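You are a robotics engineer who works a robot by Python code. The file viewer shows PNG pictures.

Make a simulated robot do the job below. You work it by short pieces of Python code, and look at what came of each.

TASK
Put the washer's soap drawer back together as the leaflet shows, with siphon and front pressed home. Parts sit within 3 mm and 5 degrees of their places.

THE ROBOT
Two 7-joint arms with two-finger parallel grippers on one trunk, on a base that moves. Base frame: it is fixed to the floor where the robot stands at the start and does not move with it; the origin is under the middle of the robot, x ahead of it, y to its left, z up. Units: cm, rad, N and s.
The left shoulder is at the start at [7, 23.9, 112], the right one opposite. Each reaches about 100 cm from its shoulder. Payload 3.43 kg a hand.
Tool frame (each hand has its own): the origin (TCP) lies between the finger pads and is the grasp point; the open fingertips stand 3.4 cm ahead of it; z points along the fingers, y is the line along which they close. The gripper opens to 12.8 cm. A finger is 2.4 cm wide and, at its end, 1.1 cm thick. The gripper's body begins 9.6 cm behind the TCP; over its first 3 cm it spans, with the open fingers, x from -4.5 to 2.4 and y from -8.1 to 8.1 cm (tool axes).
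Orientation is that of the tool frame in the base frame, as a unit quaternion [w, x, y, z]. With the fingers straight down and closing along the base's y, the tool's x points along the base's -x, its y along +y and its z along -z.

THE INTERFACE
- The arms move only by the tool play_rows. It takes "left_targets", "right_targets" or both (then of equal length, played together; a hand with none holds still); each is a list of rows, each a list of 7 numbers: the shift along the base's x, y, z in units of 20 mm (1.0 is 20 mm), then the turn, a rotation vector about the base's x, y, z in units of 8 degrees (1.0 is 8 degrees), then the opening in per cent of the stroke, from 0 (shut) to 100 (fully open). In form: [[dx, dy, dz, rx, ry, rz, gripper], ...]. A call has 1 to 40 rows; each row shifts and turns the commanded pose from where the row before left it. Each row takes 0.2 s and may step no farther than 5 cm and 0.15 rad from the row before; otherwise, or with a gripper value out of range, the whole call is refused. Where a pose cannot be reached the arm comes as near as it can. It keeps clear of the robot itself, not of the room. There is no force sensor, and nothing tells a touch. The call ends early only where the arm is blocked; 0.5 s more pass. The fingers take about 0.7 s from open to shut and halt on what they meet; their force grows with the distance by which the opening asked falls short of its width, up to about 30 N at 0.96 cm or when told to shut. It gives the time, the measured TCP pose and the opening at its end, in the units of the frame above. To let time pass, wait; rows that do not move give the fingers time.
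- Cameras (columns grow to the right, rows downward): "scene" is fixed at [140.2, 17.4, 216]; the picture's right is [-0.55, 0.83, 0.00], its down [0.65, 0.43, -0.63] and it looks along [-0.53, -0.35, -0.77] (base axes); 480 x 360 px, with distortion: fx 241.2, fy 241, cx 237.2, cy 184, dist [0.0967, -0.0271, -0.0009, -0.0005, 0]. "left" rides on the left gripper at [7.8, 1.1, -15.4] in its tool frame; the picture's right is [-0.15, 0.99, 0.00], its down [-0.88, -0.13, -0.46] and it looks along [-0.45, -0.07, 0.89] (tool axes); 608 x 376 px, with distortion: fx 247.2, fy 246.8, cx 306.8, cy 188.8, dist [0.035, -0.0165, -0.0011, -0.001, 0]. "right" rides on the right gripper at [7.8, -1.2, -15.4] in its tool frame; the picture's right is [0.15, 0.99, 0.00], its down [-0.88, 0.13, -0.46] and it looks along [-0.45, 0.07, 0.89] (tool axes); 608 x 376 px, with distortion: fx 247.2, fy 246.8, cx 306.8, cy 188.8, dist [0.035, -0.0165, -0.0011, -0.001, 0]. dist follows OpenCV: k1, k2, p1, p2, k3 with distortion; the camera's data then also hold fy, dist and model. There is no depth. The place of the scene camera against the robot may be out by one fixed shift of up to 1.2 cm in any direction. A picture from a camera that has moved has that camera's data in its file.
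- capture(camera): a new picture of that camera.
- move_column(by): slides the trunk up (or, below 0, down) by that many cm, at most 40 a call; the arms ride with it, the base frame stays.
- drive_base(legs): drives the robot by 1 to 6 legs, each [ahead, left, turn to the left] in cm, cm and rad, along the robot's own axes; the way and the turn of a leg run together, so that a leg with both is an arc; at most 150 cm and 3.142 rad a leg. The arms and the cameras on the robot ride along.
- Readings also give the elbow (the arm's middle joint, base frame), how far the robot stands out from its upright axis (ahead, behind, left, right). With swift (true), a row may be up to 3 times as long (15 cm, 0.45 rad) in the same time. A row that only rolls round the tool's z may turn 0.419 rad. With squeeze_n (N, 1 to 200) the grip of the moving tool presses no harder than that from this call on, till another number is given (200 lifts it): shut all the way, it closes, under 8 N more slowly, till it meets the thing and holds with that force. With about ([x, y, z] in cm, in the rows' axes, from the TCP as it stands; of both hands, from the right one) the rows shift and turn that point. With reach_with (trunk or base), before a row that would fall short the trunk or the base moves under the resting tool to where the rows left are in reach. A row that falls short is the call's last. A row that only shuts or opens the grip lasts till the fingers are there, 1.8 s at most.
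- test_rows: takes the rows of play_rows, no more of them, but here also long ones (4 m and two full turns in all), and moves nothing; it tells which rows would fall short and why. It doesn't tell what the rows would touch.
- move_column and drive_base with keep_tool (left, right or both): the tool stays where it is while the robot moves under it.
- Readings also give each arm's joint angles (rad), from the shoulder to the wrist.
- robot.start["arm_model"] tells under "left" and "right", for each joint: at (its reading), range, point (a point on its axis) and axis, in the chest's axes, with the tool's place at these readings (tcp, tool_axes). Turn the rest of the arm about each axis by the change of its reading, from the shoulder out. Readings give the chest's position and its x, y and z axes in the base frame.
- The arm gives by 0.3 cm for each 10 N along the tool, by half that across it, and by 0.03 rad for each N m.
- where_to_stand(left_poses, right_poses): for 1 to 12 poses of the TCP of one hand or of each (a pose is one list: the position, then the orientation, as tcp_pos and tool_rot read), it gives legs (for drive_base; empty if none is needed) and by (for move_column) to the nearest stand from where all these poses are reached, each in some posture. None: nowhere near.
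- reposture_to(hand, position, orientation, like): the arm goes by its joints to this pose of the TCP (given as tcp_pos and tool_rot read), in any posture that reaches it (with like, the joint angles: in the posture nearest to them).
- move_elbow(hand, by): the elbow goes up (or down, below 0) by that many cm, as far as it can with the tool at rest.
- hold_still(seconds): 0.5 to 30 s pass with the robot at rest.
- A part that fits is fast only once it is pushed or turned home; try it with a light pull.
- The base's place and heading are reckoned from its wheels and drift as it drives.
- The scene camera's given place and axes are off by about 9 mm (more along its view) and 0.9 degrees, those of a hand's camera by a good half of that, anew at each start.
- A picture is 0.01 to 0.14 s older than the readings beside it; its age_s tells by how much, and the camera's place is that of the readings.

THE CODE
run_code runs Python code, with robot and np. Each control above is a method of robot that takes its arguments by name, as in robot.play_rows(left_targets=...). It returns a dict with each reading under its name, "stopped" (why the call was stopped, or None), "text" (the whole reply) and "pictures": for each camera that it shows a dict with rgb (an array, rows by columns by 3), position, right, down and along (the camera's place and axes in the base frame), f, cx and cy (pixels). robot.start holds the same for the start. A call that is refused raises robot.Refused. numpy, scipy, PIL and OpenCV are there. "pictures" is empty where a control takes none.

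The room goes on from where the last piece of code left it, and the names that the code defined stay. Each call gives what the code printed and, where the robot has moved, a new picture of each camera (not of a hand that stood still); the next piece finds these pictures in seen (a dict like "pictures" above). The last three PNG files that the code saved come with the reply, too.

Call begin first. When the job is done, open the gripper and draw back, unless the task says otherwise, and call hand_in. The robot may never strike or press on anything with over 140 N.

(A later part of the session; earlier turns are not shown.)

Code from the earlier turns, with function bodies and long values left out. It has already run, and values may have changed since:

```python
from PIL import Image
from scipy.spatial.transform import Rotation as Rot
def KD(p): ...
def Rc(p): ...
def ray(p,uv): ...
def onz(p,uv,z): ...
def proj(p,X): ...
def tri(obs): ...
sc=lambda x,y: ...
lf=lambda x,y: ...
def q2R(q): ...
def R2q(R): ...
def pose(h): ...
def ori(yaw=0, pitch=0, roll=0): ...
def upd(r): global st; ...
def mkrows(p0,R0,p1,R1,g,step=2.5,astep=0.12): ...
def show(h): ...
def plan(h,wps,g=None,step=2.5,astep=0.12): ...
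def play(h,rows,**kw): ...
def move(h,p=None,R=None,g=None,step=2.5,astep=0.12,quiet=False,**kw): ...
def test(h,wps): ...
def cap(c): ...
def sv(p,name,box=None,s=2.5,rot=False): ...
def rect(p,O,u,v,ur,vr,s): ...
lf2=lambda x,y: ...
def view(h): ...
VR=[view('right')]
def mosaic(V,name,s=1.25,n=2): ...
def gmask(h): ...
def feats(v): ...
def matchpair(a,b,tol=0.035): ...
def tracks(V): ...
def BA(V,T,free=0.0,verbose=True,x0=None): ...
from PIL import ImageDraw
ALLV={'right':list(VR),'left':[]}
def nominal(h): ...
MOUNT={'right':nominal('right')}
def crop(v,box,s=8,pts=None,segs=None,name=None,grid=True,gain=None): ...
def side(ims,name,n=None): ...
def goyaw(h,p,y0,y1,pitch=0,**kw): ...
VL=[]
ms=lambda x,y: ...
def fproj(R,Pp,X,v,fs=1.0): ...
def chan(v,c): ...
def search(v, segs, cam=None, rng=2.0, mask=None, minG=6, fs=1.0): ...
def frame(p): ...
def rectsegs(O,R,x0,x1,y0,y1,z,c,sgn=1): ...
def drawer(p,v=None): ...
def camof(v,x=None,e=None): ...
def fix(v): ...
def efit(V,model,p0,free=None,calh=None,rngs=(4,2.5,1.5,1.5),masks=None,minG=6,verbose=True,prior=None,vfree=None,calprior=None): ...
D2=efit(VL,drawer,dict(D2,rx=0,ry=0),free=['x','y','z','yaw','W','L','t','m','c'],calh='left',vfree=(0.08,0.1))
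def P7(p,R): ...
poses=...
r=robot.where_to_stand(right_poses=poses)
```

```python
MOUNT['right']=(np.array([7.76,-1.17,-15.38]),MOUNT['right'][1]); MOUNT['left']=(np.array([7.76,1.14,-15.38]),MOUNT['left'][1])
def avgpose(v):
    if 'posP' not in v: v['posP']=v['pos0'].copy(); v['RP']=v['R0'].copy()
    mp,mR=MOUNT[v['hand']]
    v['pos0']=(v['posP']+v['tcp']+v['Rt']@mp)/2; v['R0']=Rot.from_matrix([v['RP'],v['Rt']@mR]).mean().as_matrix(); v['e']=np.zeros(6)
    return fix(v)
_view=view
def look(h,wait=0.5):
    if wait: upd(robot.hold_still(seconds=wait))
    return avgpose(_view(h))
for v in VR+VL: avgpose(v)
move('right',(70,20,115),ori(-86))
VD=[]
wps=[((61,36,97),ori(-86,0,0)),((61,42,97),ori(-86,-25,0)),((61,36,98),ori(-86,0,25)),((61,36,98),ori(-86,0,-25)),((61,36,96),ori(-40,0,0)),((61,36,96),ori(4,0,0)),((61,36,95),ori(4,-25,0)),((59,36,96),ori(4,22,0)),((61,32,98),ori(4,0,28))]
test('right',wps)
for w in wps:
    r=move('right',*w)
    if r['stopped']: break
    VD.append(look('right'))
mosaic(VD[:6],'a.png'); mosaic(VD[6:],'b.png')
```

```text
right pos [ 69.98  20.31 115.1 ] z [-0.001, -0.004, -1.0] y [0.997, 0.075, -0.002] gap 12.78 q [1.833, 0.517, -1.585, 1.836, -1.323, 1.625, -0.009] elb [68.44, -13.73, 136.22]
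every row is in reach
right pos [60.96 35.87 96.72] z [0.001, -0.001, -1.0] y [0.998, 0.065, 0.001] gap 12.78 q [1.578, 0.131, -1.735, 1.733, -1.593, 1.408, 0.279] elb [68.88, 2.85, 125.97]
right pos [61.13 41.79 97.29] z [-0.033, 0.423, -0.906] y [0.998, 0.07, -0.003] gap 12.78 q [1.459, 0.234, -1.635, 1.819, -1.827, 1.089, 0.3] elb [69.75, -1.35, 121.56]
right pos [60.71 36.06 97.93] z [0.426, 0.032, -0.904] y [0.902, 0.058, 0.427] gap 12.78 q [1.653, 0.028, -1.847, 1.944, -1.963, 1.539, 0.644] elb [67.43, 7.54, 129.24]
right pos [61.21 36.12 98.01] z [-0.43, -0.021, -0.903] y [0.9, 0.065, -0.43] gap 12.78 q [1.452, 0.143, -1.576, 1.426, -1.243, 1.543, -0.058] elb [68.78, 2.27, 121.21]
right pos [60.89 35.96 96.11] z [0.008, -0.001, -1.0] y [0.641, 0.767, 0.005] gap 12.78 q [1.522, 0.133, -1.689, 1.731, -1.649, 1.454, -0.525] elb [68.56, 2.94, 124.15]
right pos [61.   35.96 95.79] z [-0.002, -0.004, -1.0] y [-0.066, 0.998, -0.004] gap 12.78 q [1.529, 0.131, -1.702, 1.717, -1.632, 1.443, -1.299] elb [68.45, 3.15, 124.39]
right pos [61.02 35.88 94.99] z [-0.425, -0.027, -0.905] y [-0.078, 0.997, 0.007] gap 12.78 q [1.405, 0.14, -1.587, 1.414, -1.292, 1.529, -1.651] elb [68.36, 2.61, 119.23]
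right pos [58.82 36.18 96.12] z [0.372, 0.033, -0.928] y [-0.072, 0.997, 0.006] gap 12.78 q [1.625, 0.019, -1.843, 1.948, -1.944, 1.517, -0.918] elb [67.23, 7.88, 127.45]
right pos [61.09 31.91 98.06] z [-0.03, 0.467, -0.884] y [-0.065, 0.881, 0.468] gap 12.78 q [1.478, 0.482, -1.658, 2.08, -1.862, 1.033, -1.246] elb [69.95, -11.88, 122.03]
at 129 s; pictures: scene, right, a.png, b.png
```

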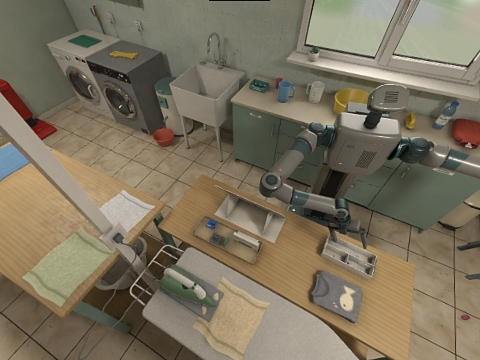

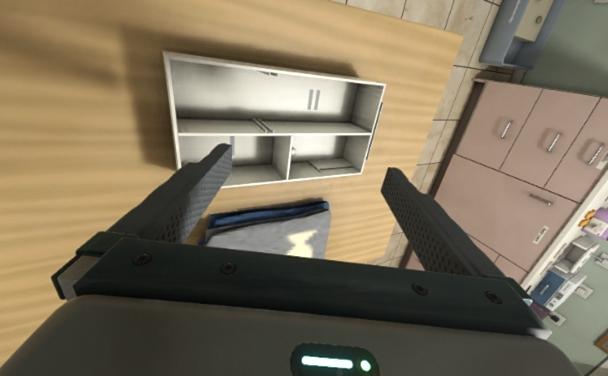

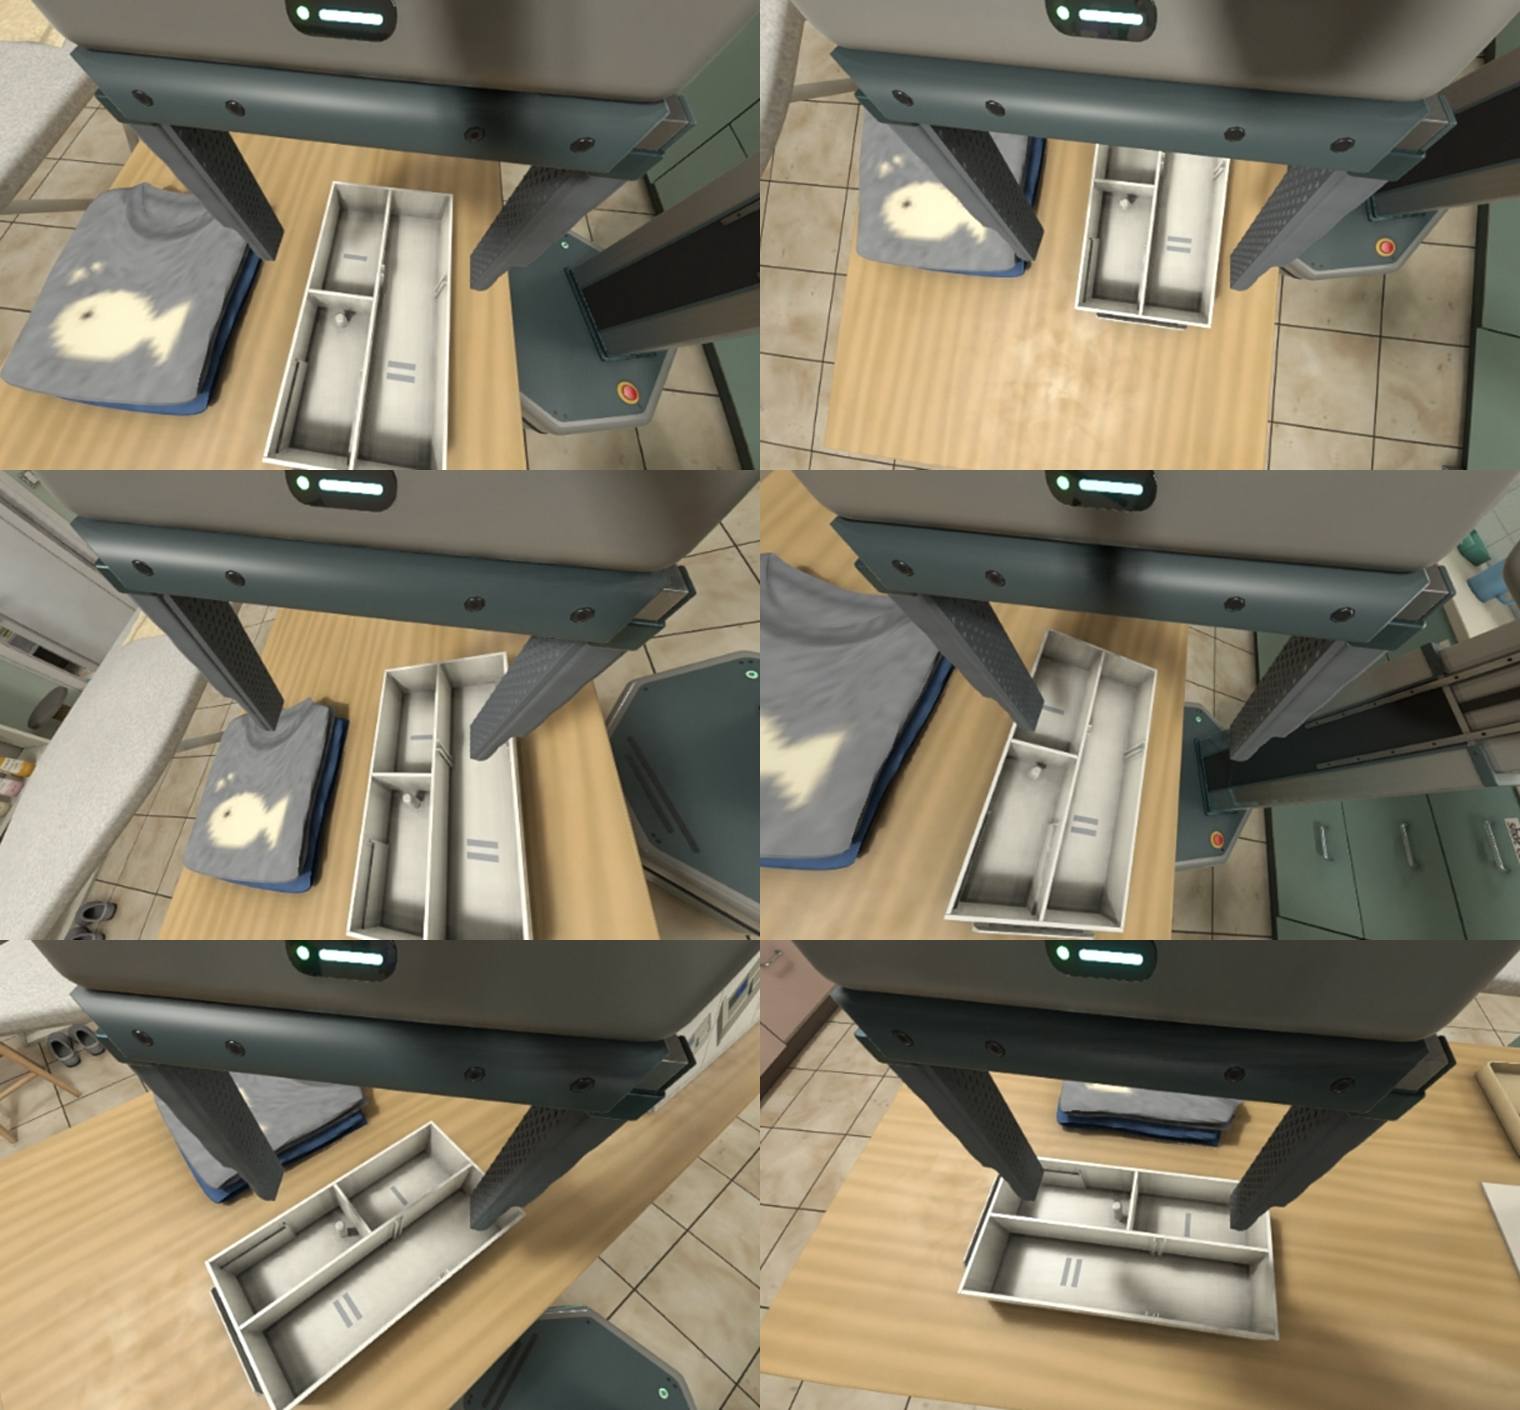

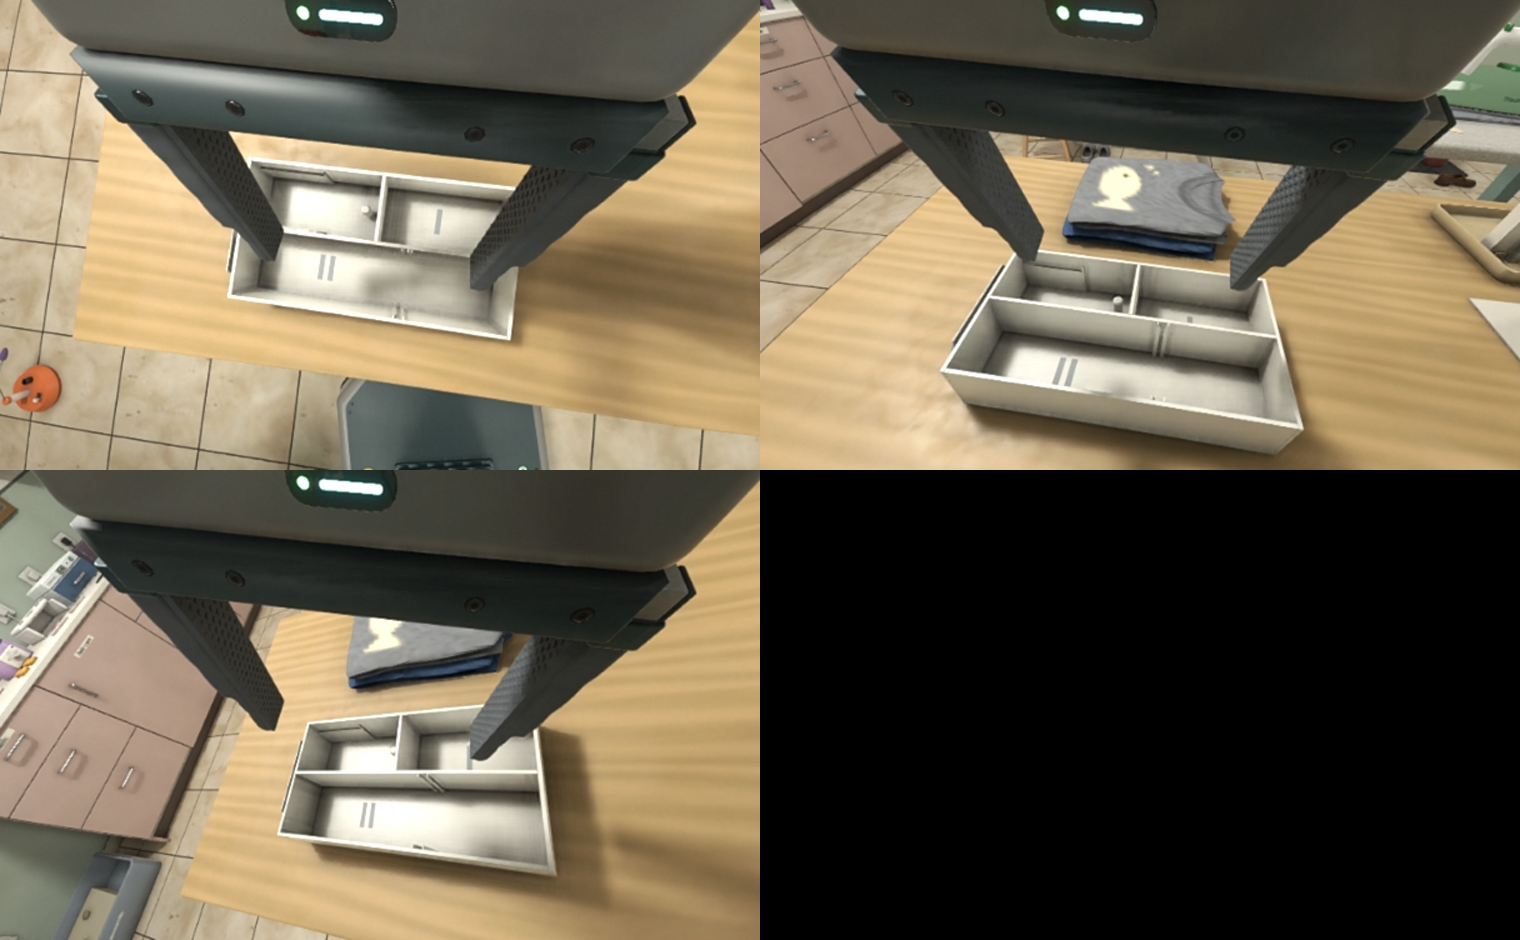

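```python
wps=[((60,34,91),ori(4,0,0)),((58,31,91),ori(-86,0,0)),((61,41,91),ori(-86,0,0)),((60,36,92),ori(-176,0,0)),((61,36,96),ori(-176,20,0))]
test('right',wps)
for w in wps:
    r=move('right',*w)
    if r['stopped']: break
    VD.append(look('right'))
ALLV['right']+=VD
D2=efit(VL,drawer,D2,free=['x','y','z','yaw','W','L','t','m','c'],calh='left',vfree=(0.06,0.07))
D=efit(VD,drawer,D2,free=['x','y','z','yaw'],rngs=(10,6,4))
D=efit(VD,drawer,D,free=['x','y','z','yaw','W','L','t','m','c'],calh='right',vfree=(0.06,0.07))
for v in VR: fix(v)
def tips(v): print(proj(v,v['TP']+np.array([[1.2,-6.4,3.4],[-1.2,-6.4,3.4],[1.2,6.4,3.4],[-1.2,6.4,3.4]])@v['TR'].T).round(1).tolist())
tips(VD[0]); tips(VL[0])
```

```text
every row is in reach
right pos [59.67 34.18 90.82] z [-0.002, -0.006, -1.0] y [-0.07, 0.998, -0.006] gap 12.78 q [1.525, 0.145, -1.817, 1.775, -1.669, 1.335, -1.251] elb [68.92, 2.18, 123.01]
right pos [58.24 30.92 91.01] z [-0.004, 0.001, -1.0] y [0.998, 0.069, -0.004] gap 12.78 q [1.47, 0.22, -1.758, 1.901, -1.735, 1.405, 0.375] elb [69.51, -0.54, 120.82]
right pos [61.07 40.89 91.35] z [0.004, 0.002, -1.0] y [0.998, 0.065, 0.004] gap 12.78 q [1.463, 0.017, -1.719, 1.546, -1.682, 1.415, 0.225] elb [67.13, 7.68, 120.6]
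right pos [59.78 36.05 91.8 ] z [0.0, 0.0, -1.0] y [0.07, -0.998, 0.0] gap 12.78 q [1.417, 0.126, -1.662, 1.726, -1.74, 1.487, 1.857] elb [68.31, 3.35, 118.97]
right pos [61.11 35.87 96.16] z [-0.344, -0.023, -0.939] y [0.067, -0.998, 0.0] gap 12.78 q [1.4, 0.147, -1.52, 1.492, -1.393, 1.574, 1.59] elb [68.44, 2.55, 118.41]
x=60.741(0.018) y=36.246(0.022) z=85.439(0.053) yaw=4.370(0.085) W=13.010(0.047) L=25.024(0.091) t=0.293(0.002) m=0.146(0.002) c=-0.149(0.004) c=-0.391(0.027) c=-0.461(0.036) c=0.989(0.118) c=0.021(0.029) c=-0.456(0.052) c=0.134(0.076)
 n [420, 350, 387, 379, 423, 432, 360, 337, 453, 405, 450, 432, 475, 339, 309, 206] mad [0.08, 0.09, 0.11, 0.08, 0.1, 0.06, 0.09, 0.13, 0.09, 0.07, 0.1, 0.07, 0.08, 0.1, 0.17, 0.42]
x=60.538(0.001) y=36.476(0.001) z=85.470(0.002) yaw=4.507(0.007)
 n [388, 275, 343, 438, 416, 389, 330, 417, 392, 358, 322, 319, 452, 482] mad [0.24, 0.61, 0.49, 0.21, 0.25, 0.19, 0.27, 0.19, 0.64, 0.51, 0.43, 0.49, 0.24, 0.32]
x=60.541(0.021) y=36.474(0.022) z=85.437(0.077) yaw=4.617(0.107) W=12.999(0.058) L=24.991(0.112) t=0.306(0.002) m=0.147(0.002) c=-0.153(0.004) c=-0.241(0.030) c=-0.048(0.039) c=-0.626(0.097) c=-0.485(0.034) c=0.076(0.063) c=-0.055(0.094)
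 n [381, 271, 342, 436, 408, 376, 326, 413, 391, 359, 337, 314, 428, 481] mad [0.09, 0.07, 0.12, 0.08, 0.08, 0.07, 0.17, 0.08, 0.13, 0.08, 0.11, 0.1, 0.08, 0.1]
[[232.9, 143.9], [232.6, 171.1], [387.0, 166.1], [378.9, 191.0]]
[[229.8, 171.9], [238.5, 198.6], [397.6, 147.9], [397.2, 177.2]]
at 142 s; pictures: scene, right
```

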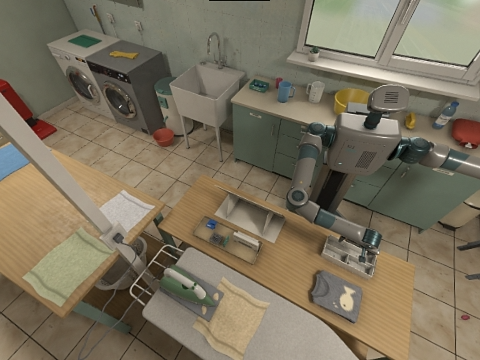

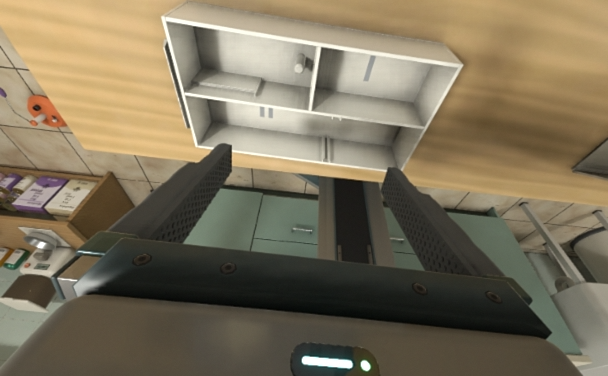

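```python
dims=dict(W=13.,L=25.,t=0.3,m=0.15,c=-0.15)
D2=efit(VL,drawer,dict(D2,**dims),free=['x','y','z','yaw'],calh='left',vfree=(0.06,0.07),rngs=(1.5,1.5))
D=efit(VD,drawer,dict(D,**dims),free=['x','y','z','yaw'],calh='right',vfree=(0.06,0.07),rngs=(1.5,1.5))
for v in VR: fix(v)
def local(v,p):
    O,R=frame(p); u=dict(v); u['position']=R.T@(v['position']-O)
    for k in('right','down','along'): u[k]=R.T@v[k]
    return u
DV=[local(v,D2) for v in VL]+[local(v,D) for v in VD]
for i,v in enumerate(DV): print(i,v['position'])
ex,ey,ez=np.eye(3)
def rimg(v,O,u,w,ur,wr,s=100,gain=None,label='',tick=0.5,lines=None):
    a=rect(v,np.array(O,float),np.array(u,float),np.array(w,float),ur,wr,s)
    if gain:
        lo,hi=np.percentile(a,gain); a=np.clip((a.astype(float)-lo)/(hi-lo+1e-6)*255,0,255).astype(np.uint8)
    im=Image.fromarray(a); d=ImageDraw.Draw(im)
    for x in np.arange(np.ceil(ur[0]/tick)*tick,ur[1],tick):
        X=(x-ur[0])*s; d.line([X,0,X,8],fill='red'); d.line([X,im.height-8,X,im.height],fill='red'); d.text((X+2,8),f'{x:g}',fill='red')
    for y in np.arange(np.ceil(wr[0]/tick)*tick,wr[1],tick):
        Y=(wr[1]-y)*s; d.line([0,Y,8,Y],fill='red'); d.line([im.width-8,Y,im.width,Y],fill='red'); d.text((10,Y-5),f'{y:g}',fill='red')
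    for l in lines or []: d.line([((x-ur[0])*s,(wr[1]-y)*s) for x,y in l],fill='magenta')
    d.text((im.width/2,im.height-22),label,fill='blue'); return im
side([rimg(DV[i],(-0.3,0,0),ey,ez,(-4.5,-0.5),(-7,1),90,(1,99),str(i)) for i in (4,23,21,25)],'a.png')
side([rimg(DV[i],(0,0,0),ey,ex,(-4.5,-0.5),(-7,1),90,(1,99),str(i)) for i in (6,10,22,26)],'b.png')
side([rimg(DV[i],(-5.9,0,0),ey,ez,(-4.5,-0.5),(-7,1),90,(1,99),str(i)) for i in (10,28,29,19)],'c.png')
```

```text
x=60.736(0.018) y=36.251(0.017) z=85.439(0.052) yaw=4.378(0.085) c=-0.395(0.026) c=-0.465(0.032) c=1.025(0.045) c=0.022(0.028) c=-0.445(0.052) c=0.129(0.076)
 n [420, 350, 387, 379, 423, 431, 360, 339, 453, 405, 449, 432, 475, 338, 309, 206] mad [0.08, 0.11, 0.11, 0.08, 0.11, 0.07, 0.1, 0.14, 0.1, 0.09, 0.09, 0.09, 0.1, 0.11, 0.15, 0.42]
x=60.540(0.021) y=36.470(0.021) z=85.433(0.063) yaw=4.596(0.106) c=-0.236(0.030) c=-0.046(0.039) c=-0.639(0.055) c=-0.485(0.033) c=0.061(0.061) c=-0.039(0.094)
 n [382, 271, 343, 436, 409, 377, 326, 415, 391, 359, 337, 313, 429, 480] mad [0.08, 0.07, 0.12, 0.09, 0.08, 0.08, 0.19, 0.08, 0.14, 0.07, 0.1, 0.11, 0.08, 0.09]
0 [-6.34  1.32 28.75]
1 [-1.62  1.49 25.74]
2 [-8.52 12.76 24.31]
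3 [ -8.56 -10.43  24.84]
4 [-15.17   1.33  21.06]
5 [-6.57 -4.27 24.84]
6 [-1.18 -6.   24.88]
7 [ -1.08 -14.31  20.15]
8 [-1.23  4.78 26.74]
9 [ 4.59 -4.21 25.72]
10 [ 7.12  0.25 24.83]
11 [ 5.46  7.78 24.88]
12 [ 0.19 11.59 24.82]
13 [-0.24 18.73 24.92]
14 [ 0.14 32.78 16.3 ]
15 [-0.48 37.46  7.28]
16 [-0.98  7.37 27.23]
17 [-0.47  5.73 29.65]
18 [-7.81  7.71 26.37]
19 [ 6.2   7.41 27.63]
20 [-6.58  4.12 26.45]
21 [-7.58 -1.78 26.35]
22 [-0.1  -2.12 27.39]
23 [-15.16  -1.59  22.44]
24 [ -8.09 -13.13  26.01]
25 [-9.07 -3.53 21.44]
26 [-4.08  2.65 21.48]
27 [-0.52 12.41 21.76]
28 [ 7.26  1.02 22.22]
29 [13.48  0.66 22.79]
at 142 s; pictures: a.png, b.png, c.png
```

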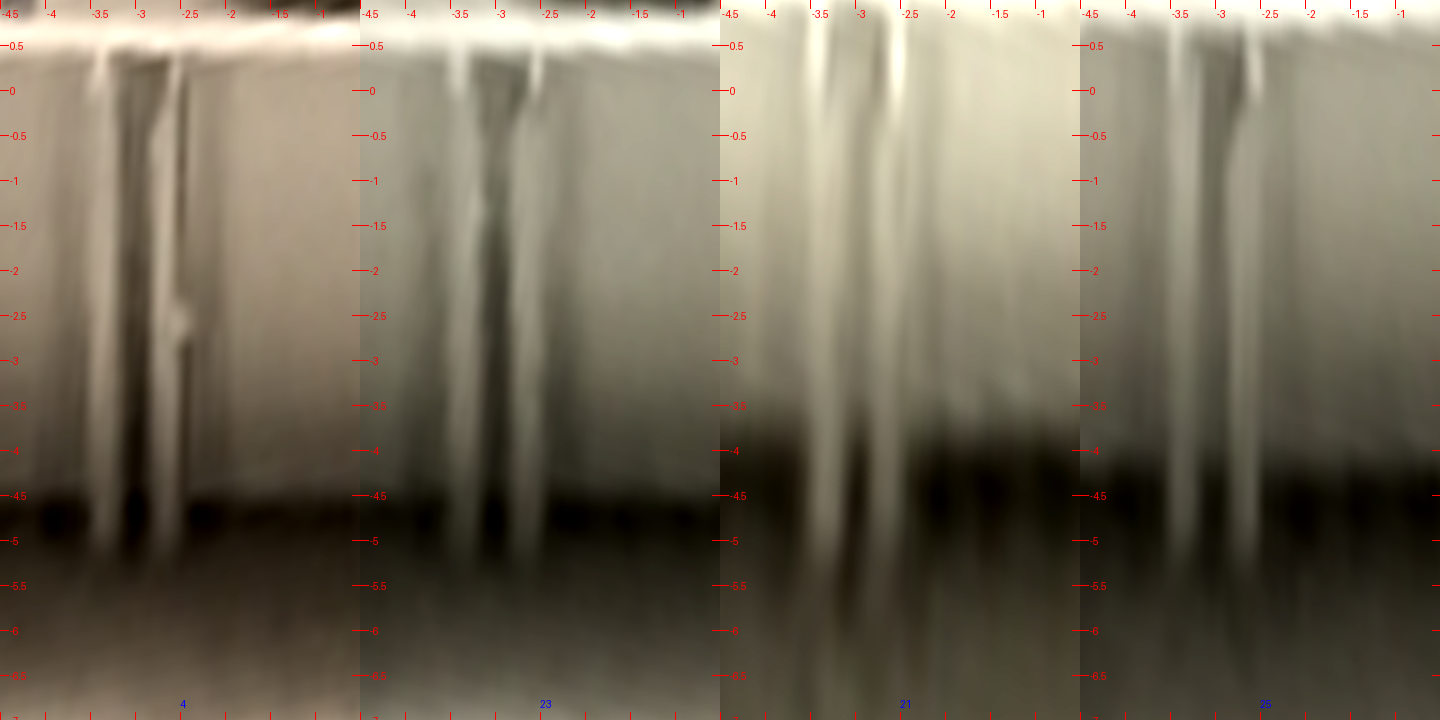

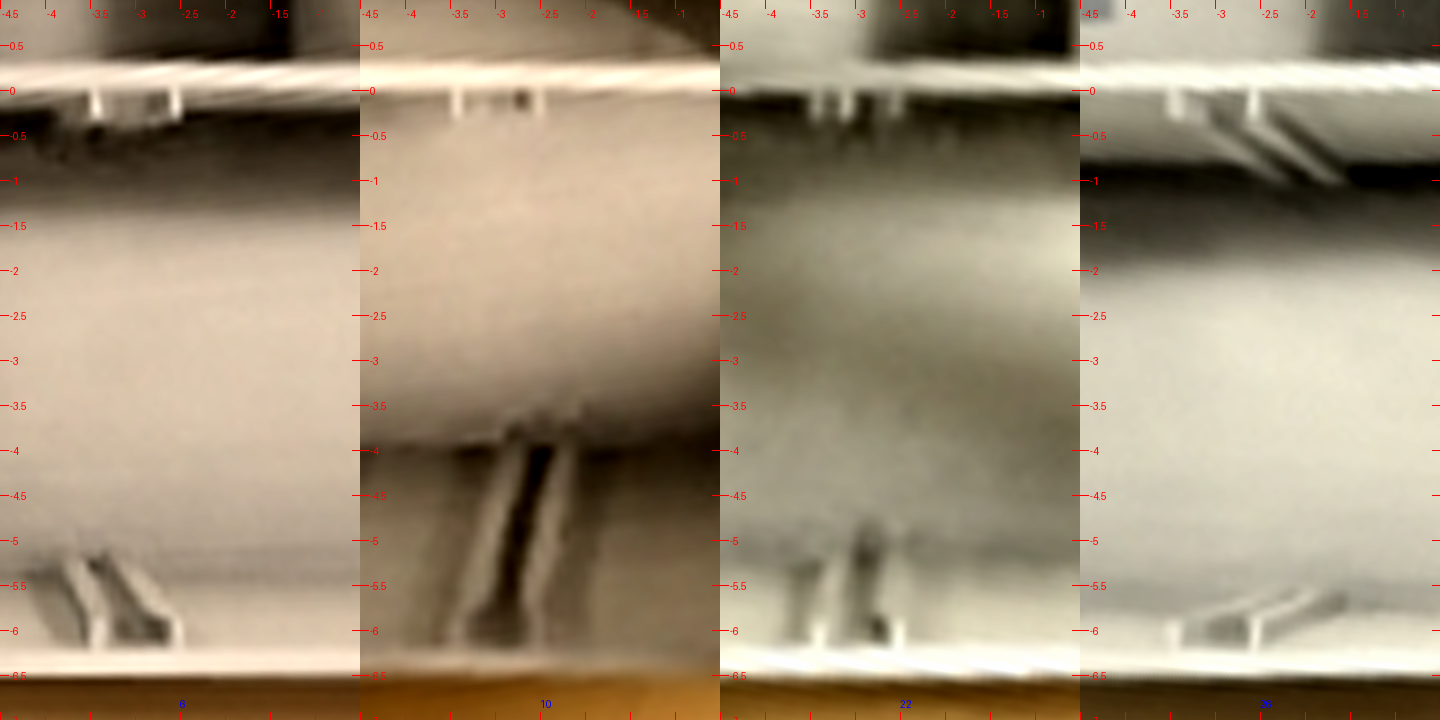

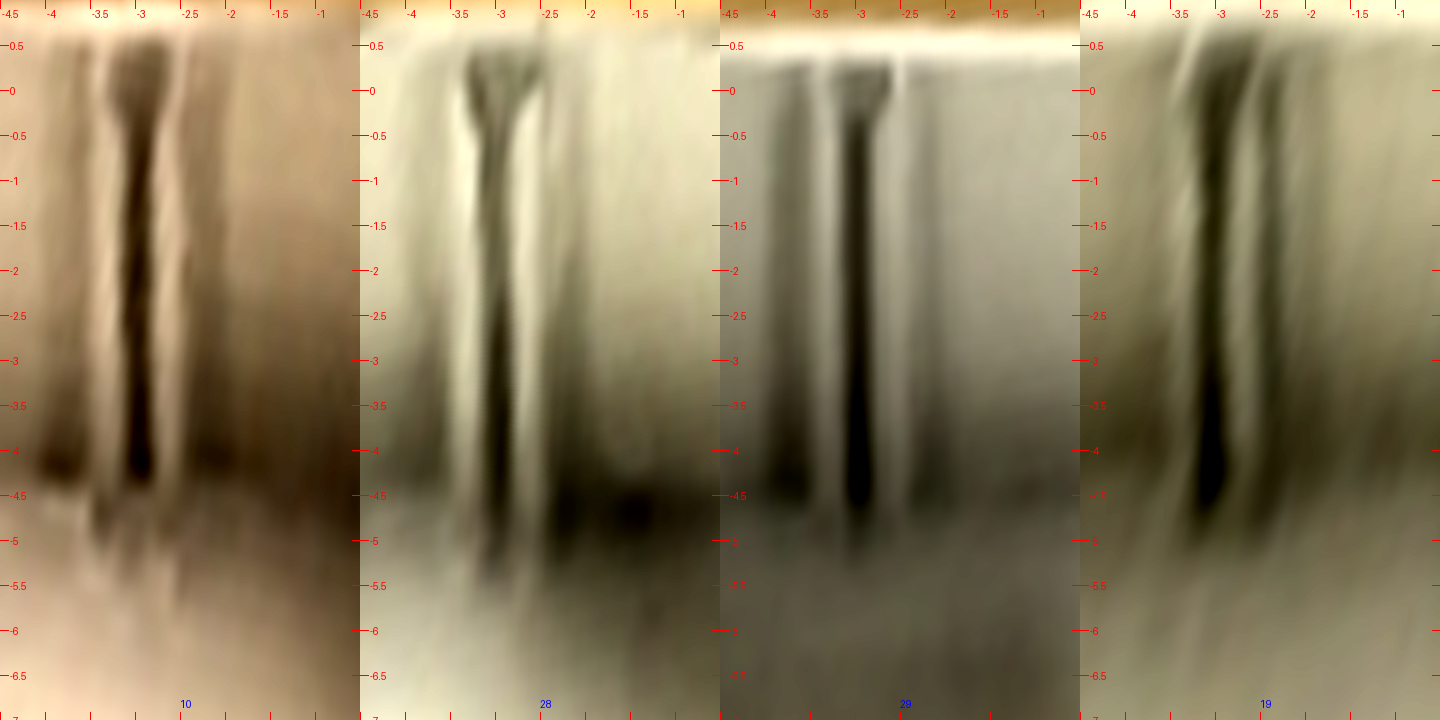

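```python
side([rimg(DV[i],(0,0,-2.5),ey,ex,(-0.5,3.5),(1.2,5.2),90,(1,99),str(i)) for i in (1,8,10,12,22,26,27,28)],'a.png',4)
side([rimg(DV[i],(0,1.6,0),ex,ez,(1.2,5.2),(-6,-1),70,(1,99),str(i)) for i in (13,14,27,15)]+[rimg(DV[i],(3.25,0,0),ey,ez,(-0.5,3.5),(-6,-1),70,(1,99),str(i)) for i in (4,23,25,29)],'b.png',4)
side([rimg(DV[i],(5.9,0,0),ey,ez,(4,13),(-6,1),80,(1,99),str(i)) for i in (4,23)]+[rimg(DV[i],(0.6,0,0),ey,ez,(4,13),(-6,1),80,(1,99),str(i)) for i in (29,19)],'c.png',2)
```

```text
at 142 s; pictures: a.png, b.png, c.png
```

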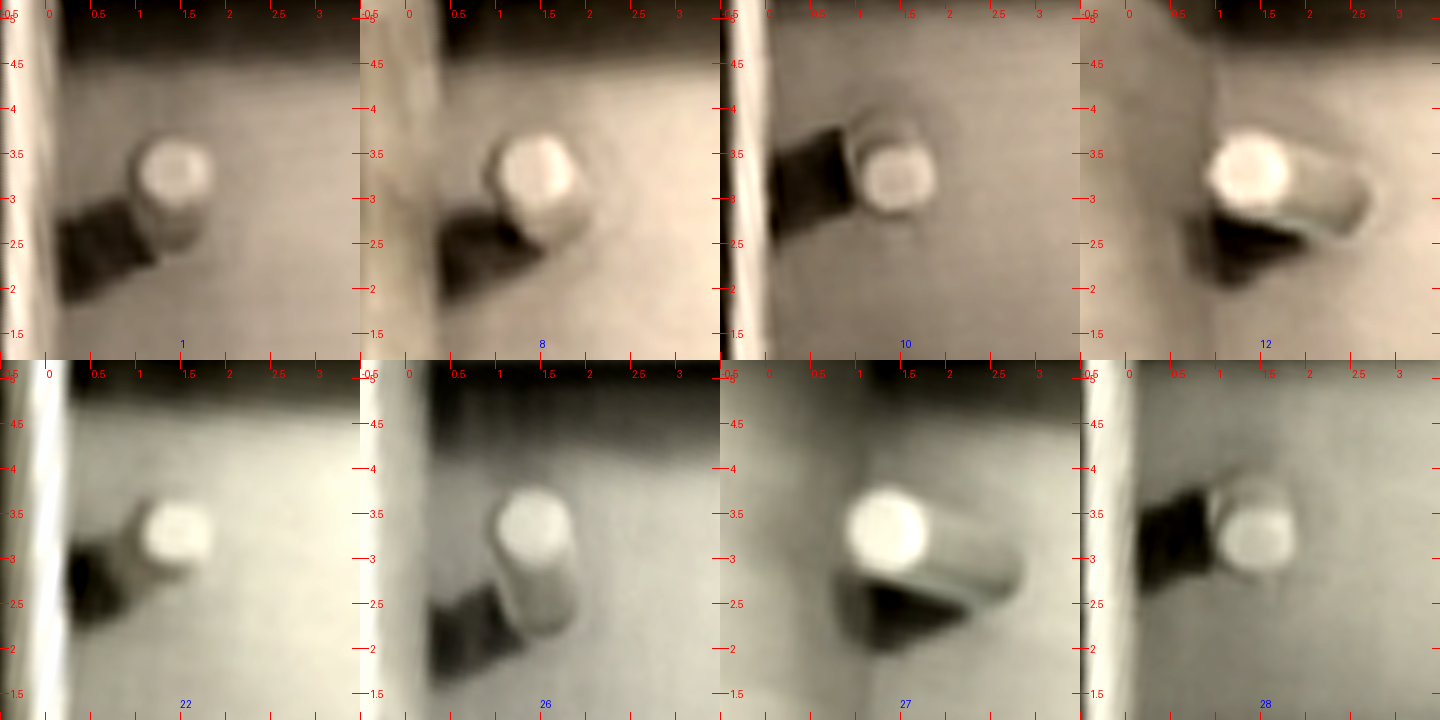

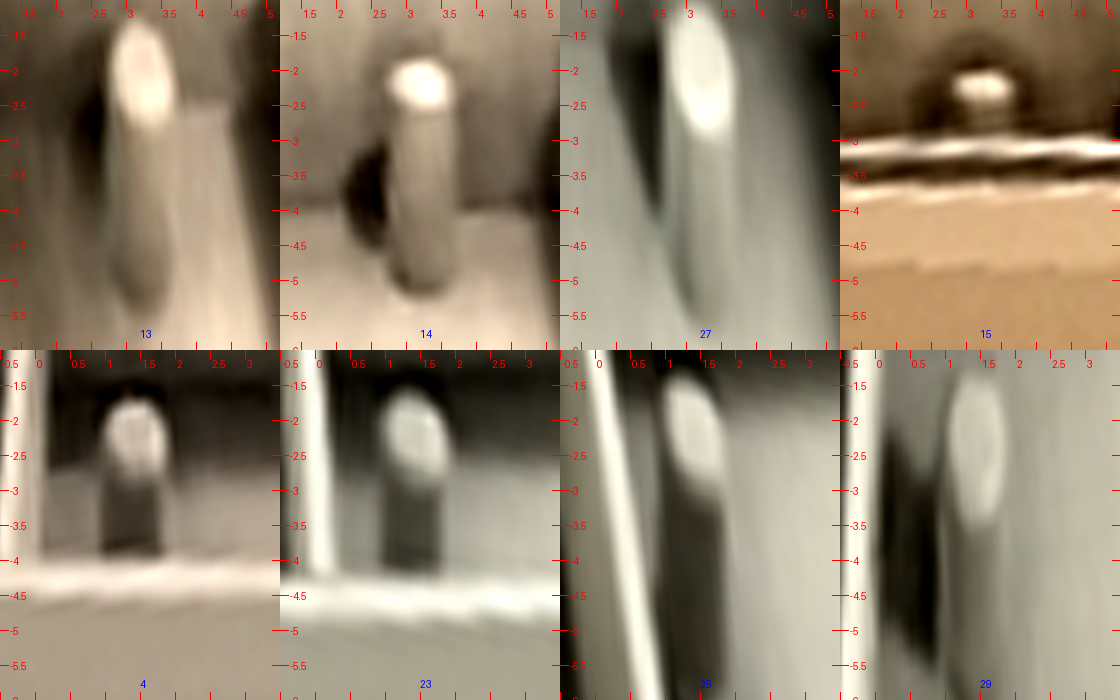

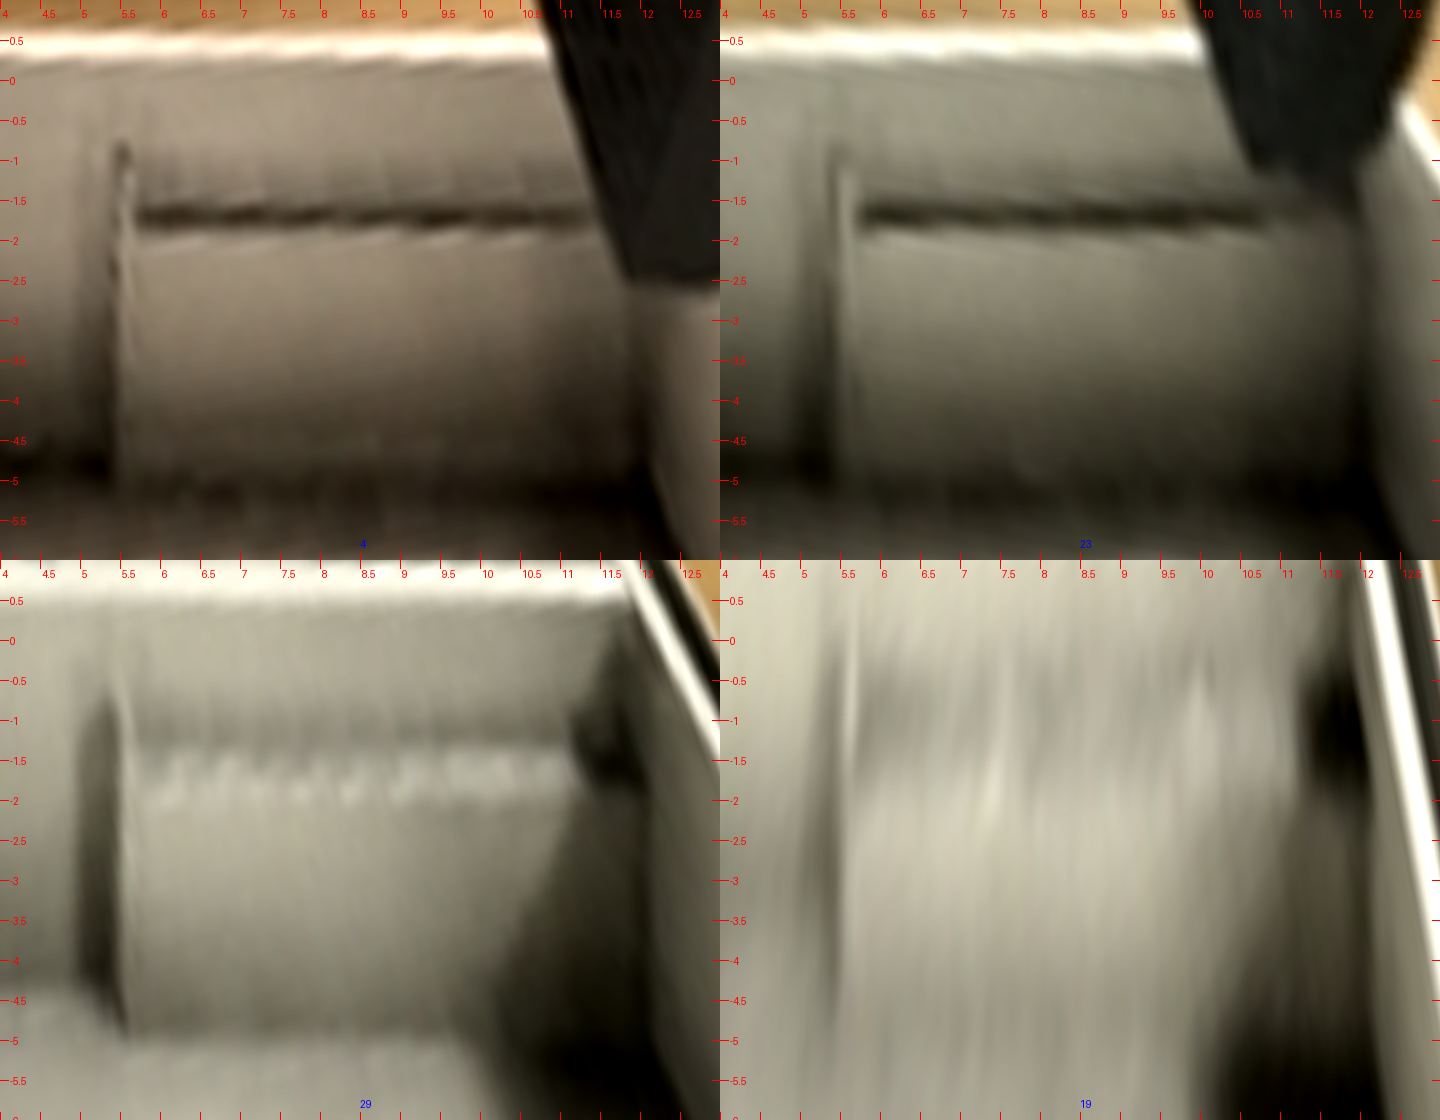

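```python
side([rimg(DV[i],(0,0,-0.3),ex,ey,(-7,7),(11,15),100,(1,99),str(i)) for i in (12,13,27)],'a.png',1)
side([rimg(DV[i],(0,13.3,0),ex,ez,(-7,7),(-6.2,0.8),100,(1,99),str(i)) for i in (14,15)],'b.png',1)
side([rimg(DV[i],(0,0,-0.3),ex,ey,(-7,7),(11,15),100,(1,99),str(i)) for i in (2,11,17)],'c.png',1)
```

```text
at 142 s; pictures: a.png, b.png, c.png
```

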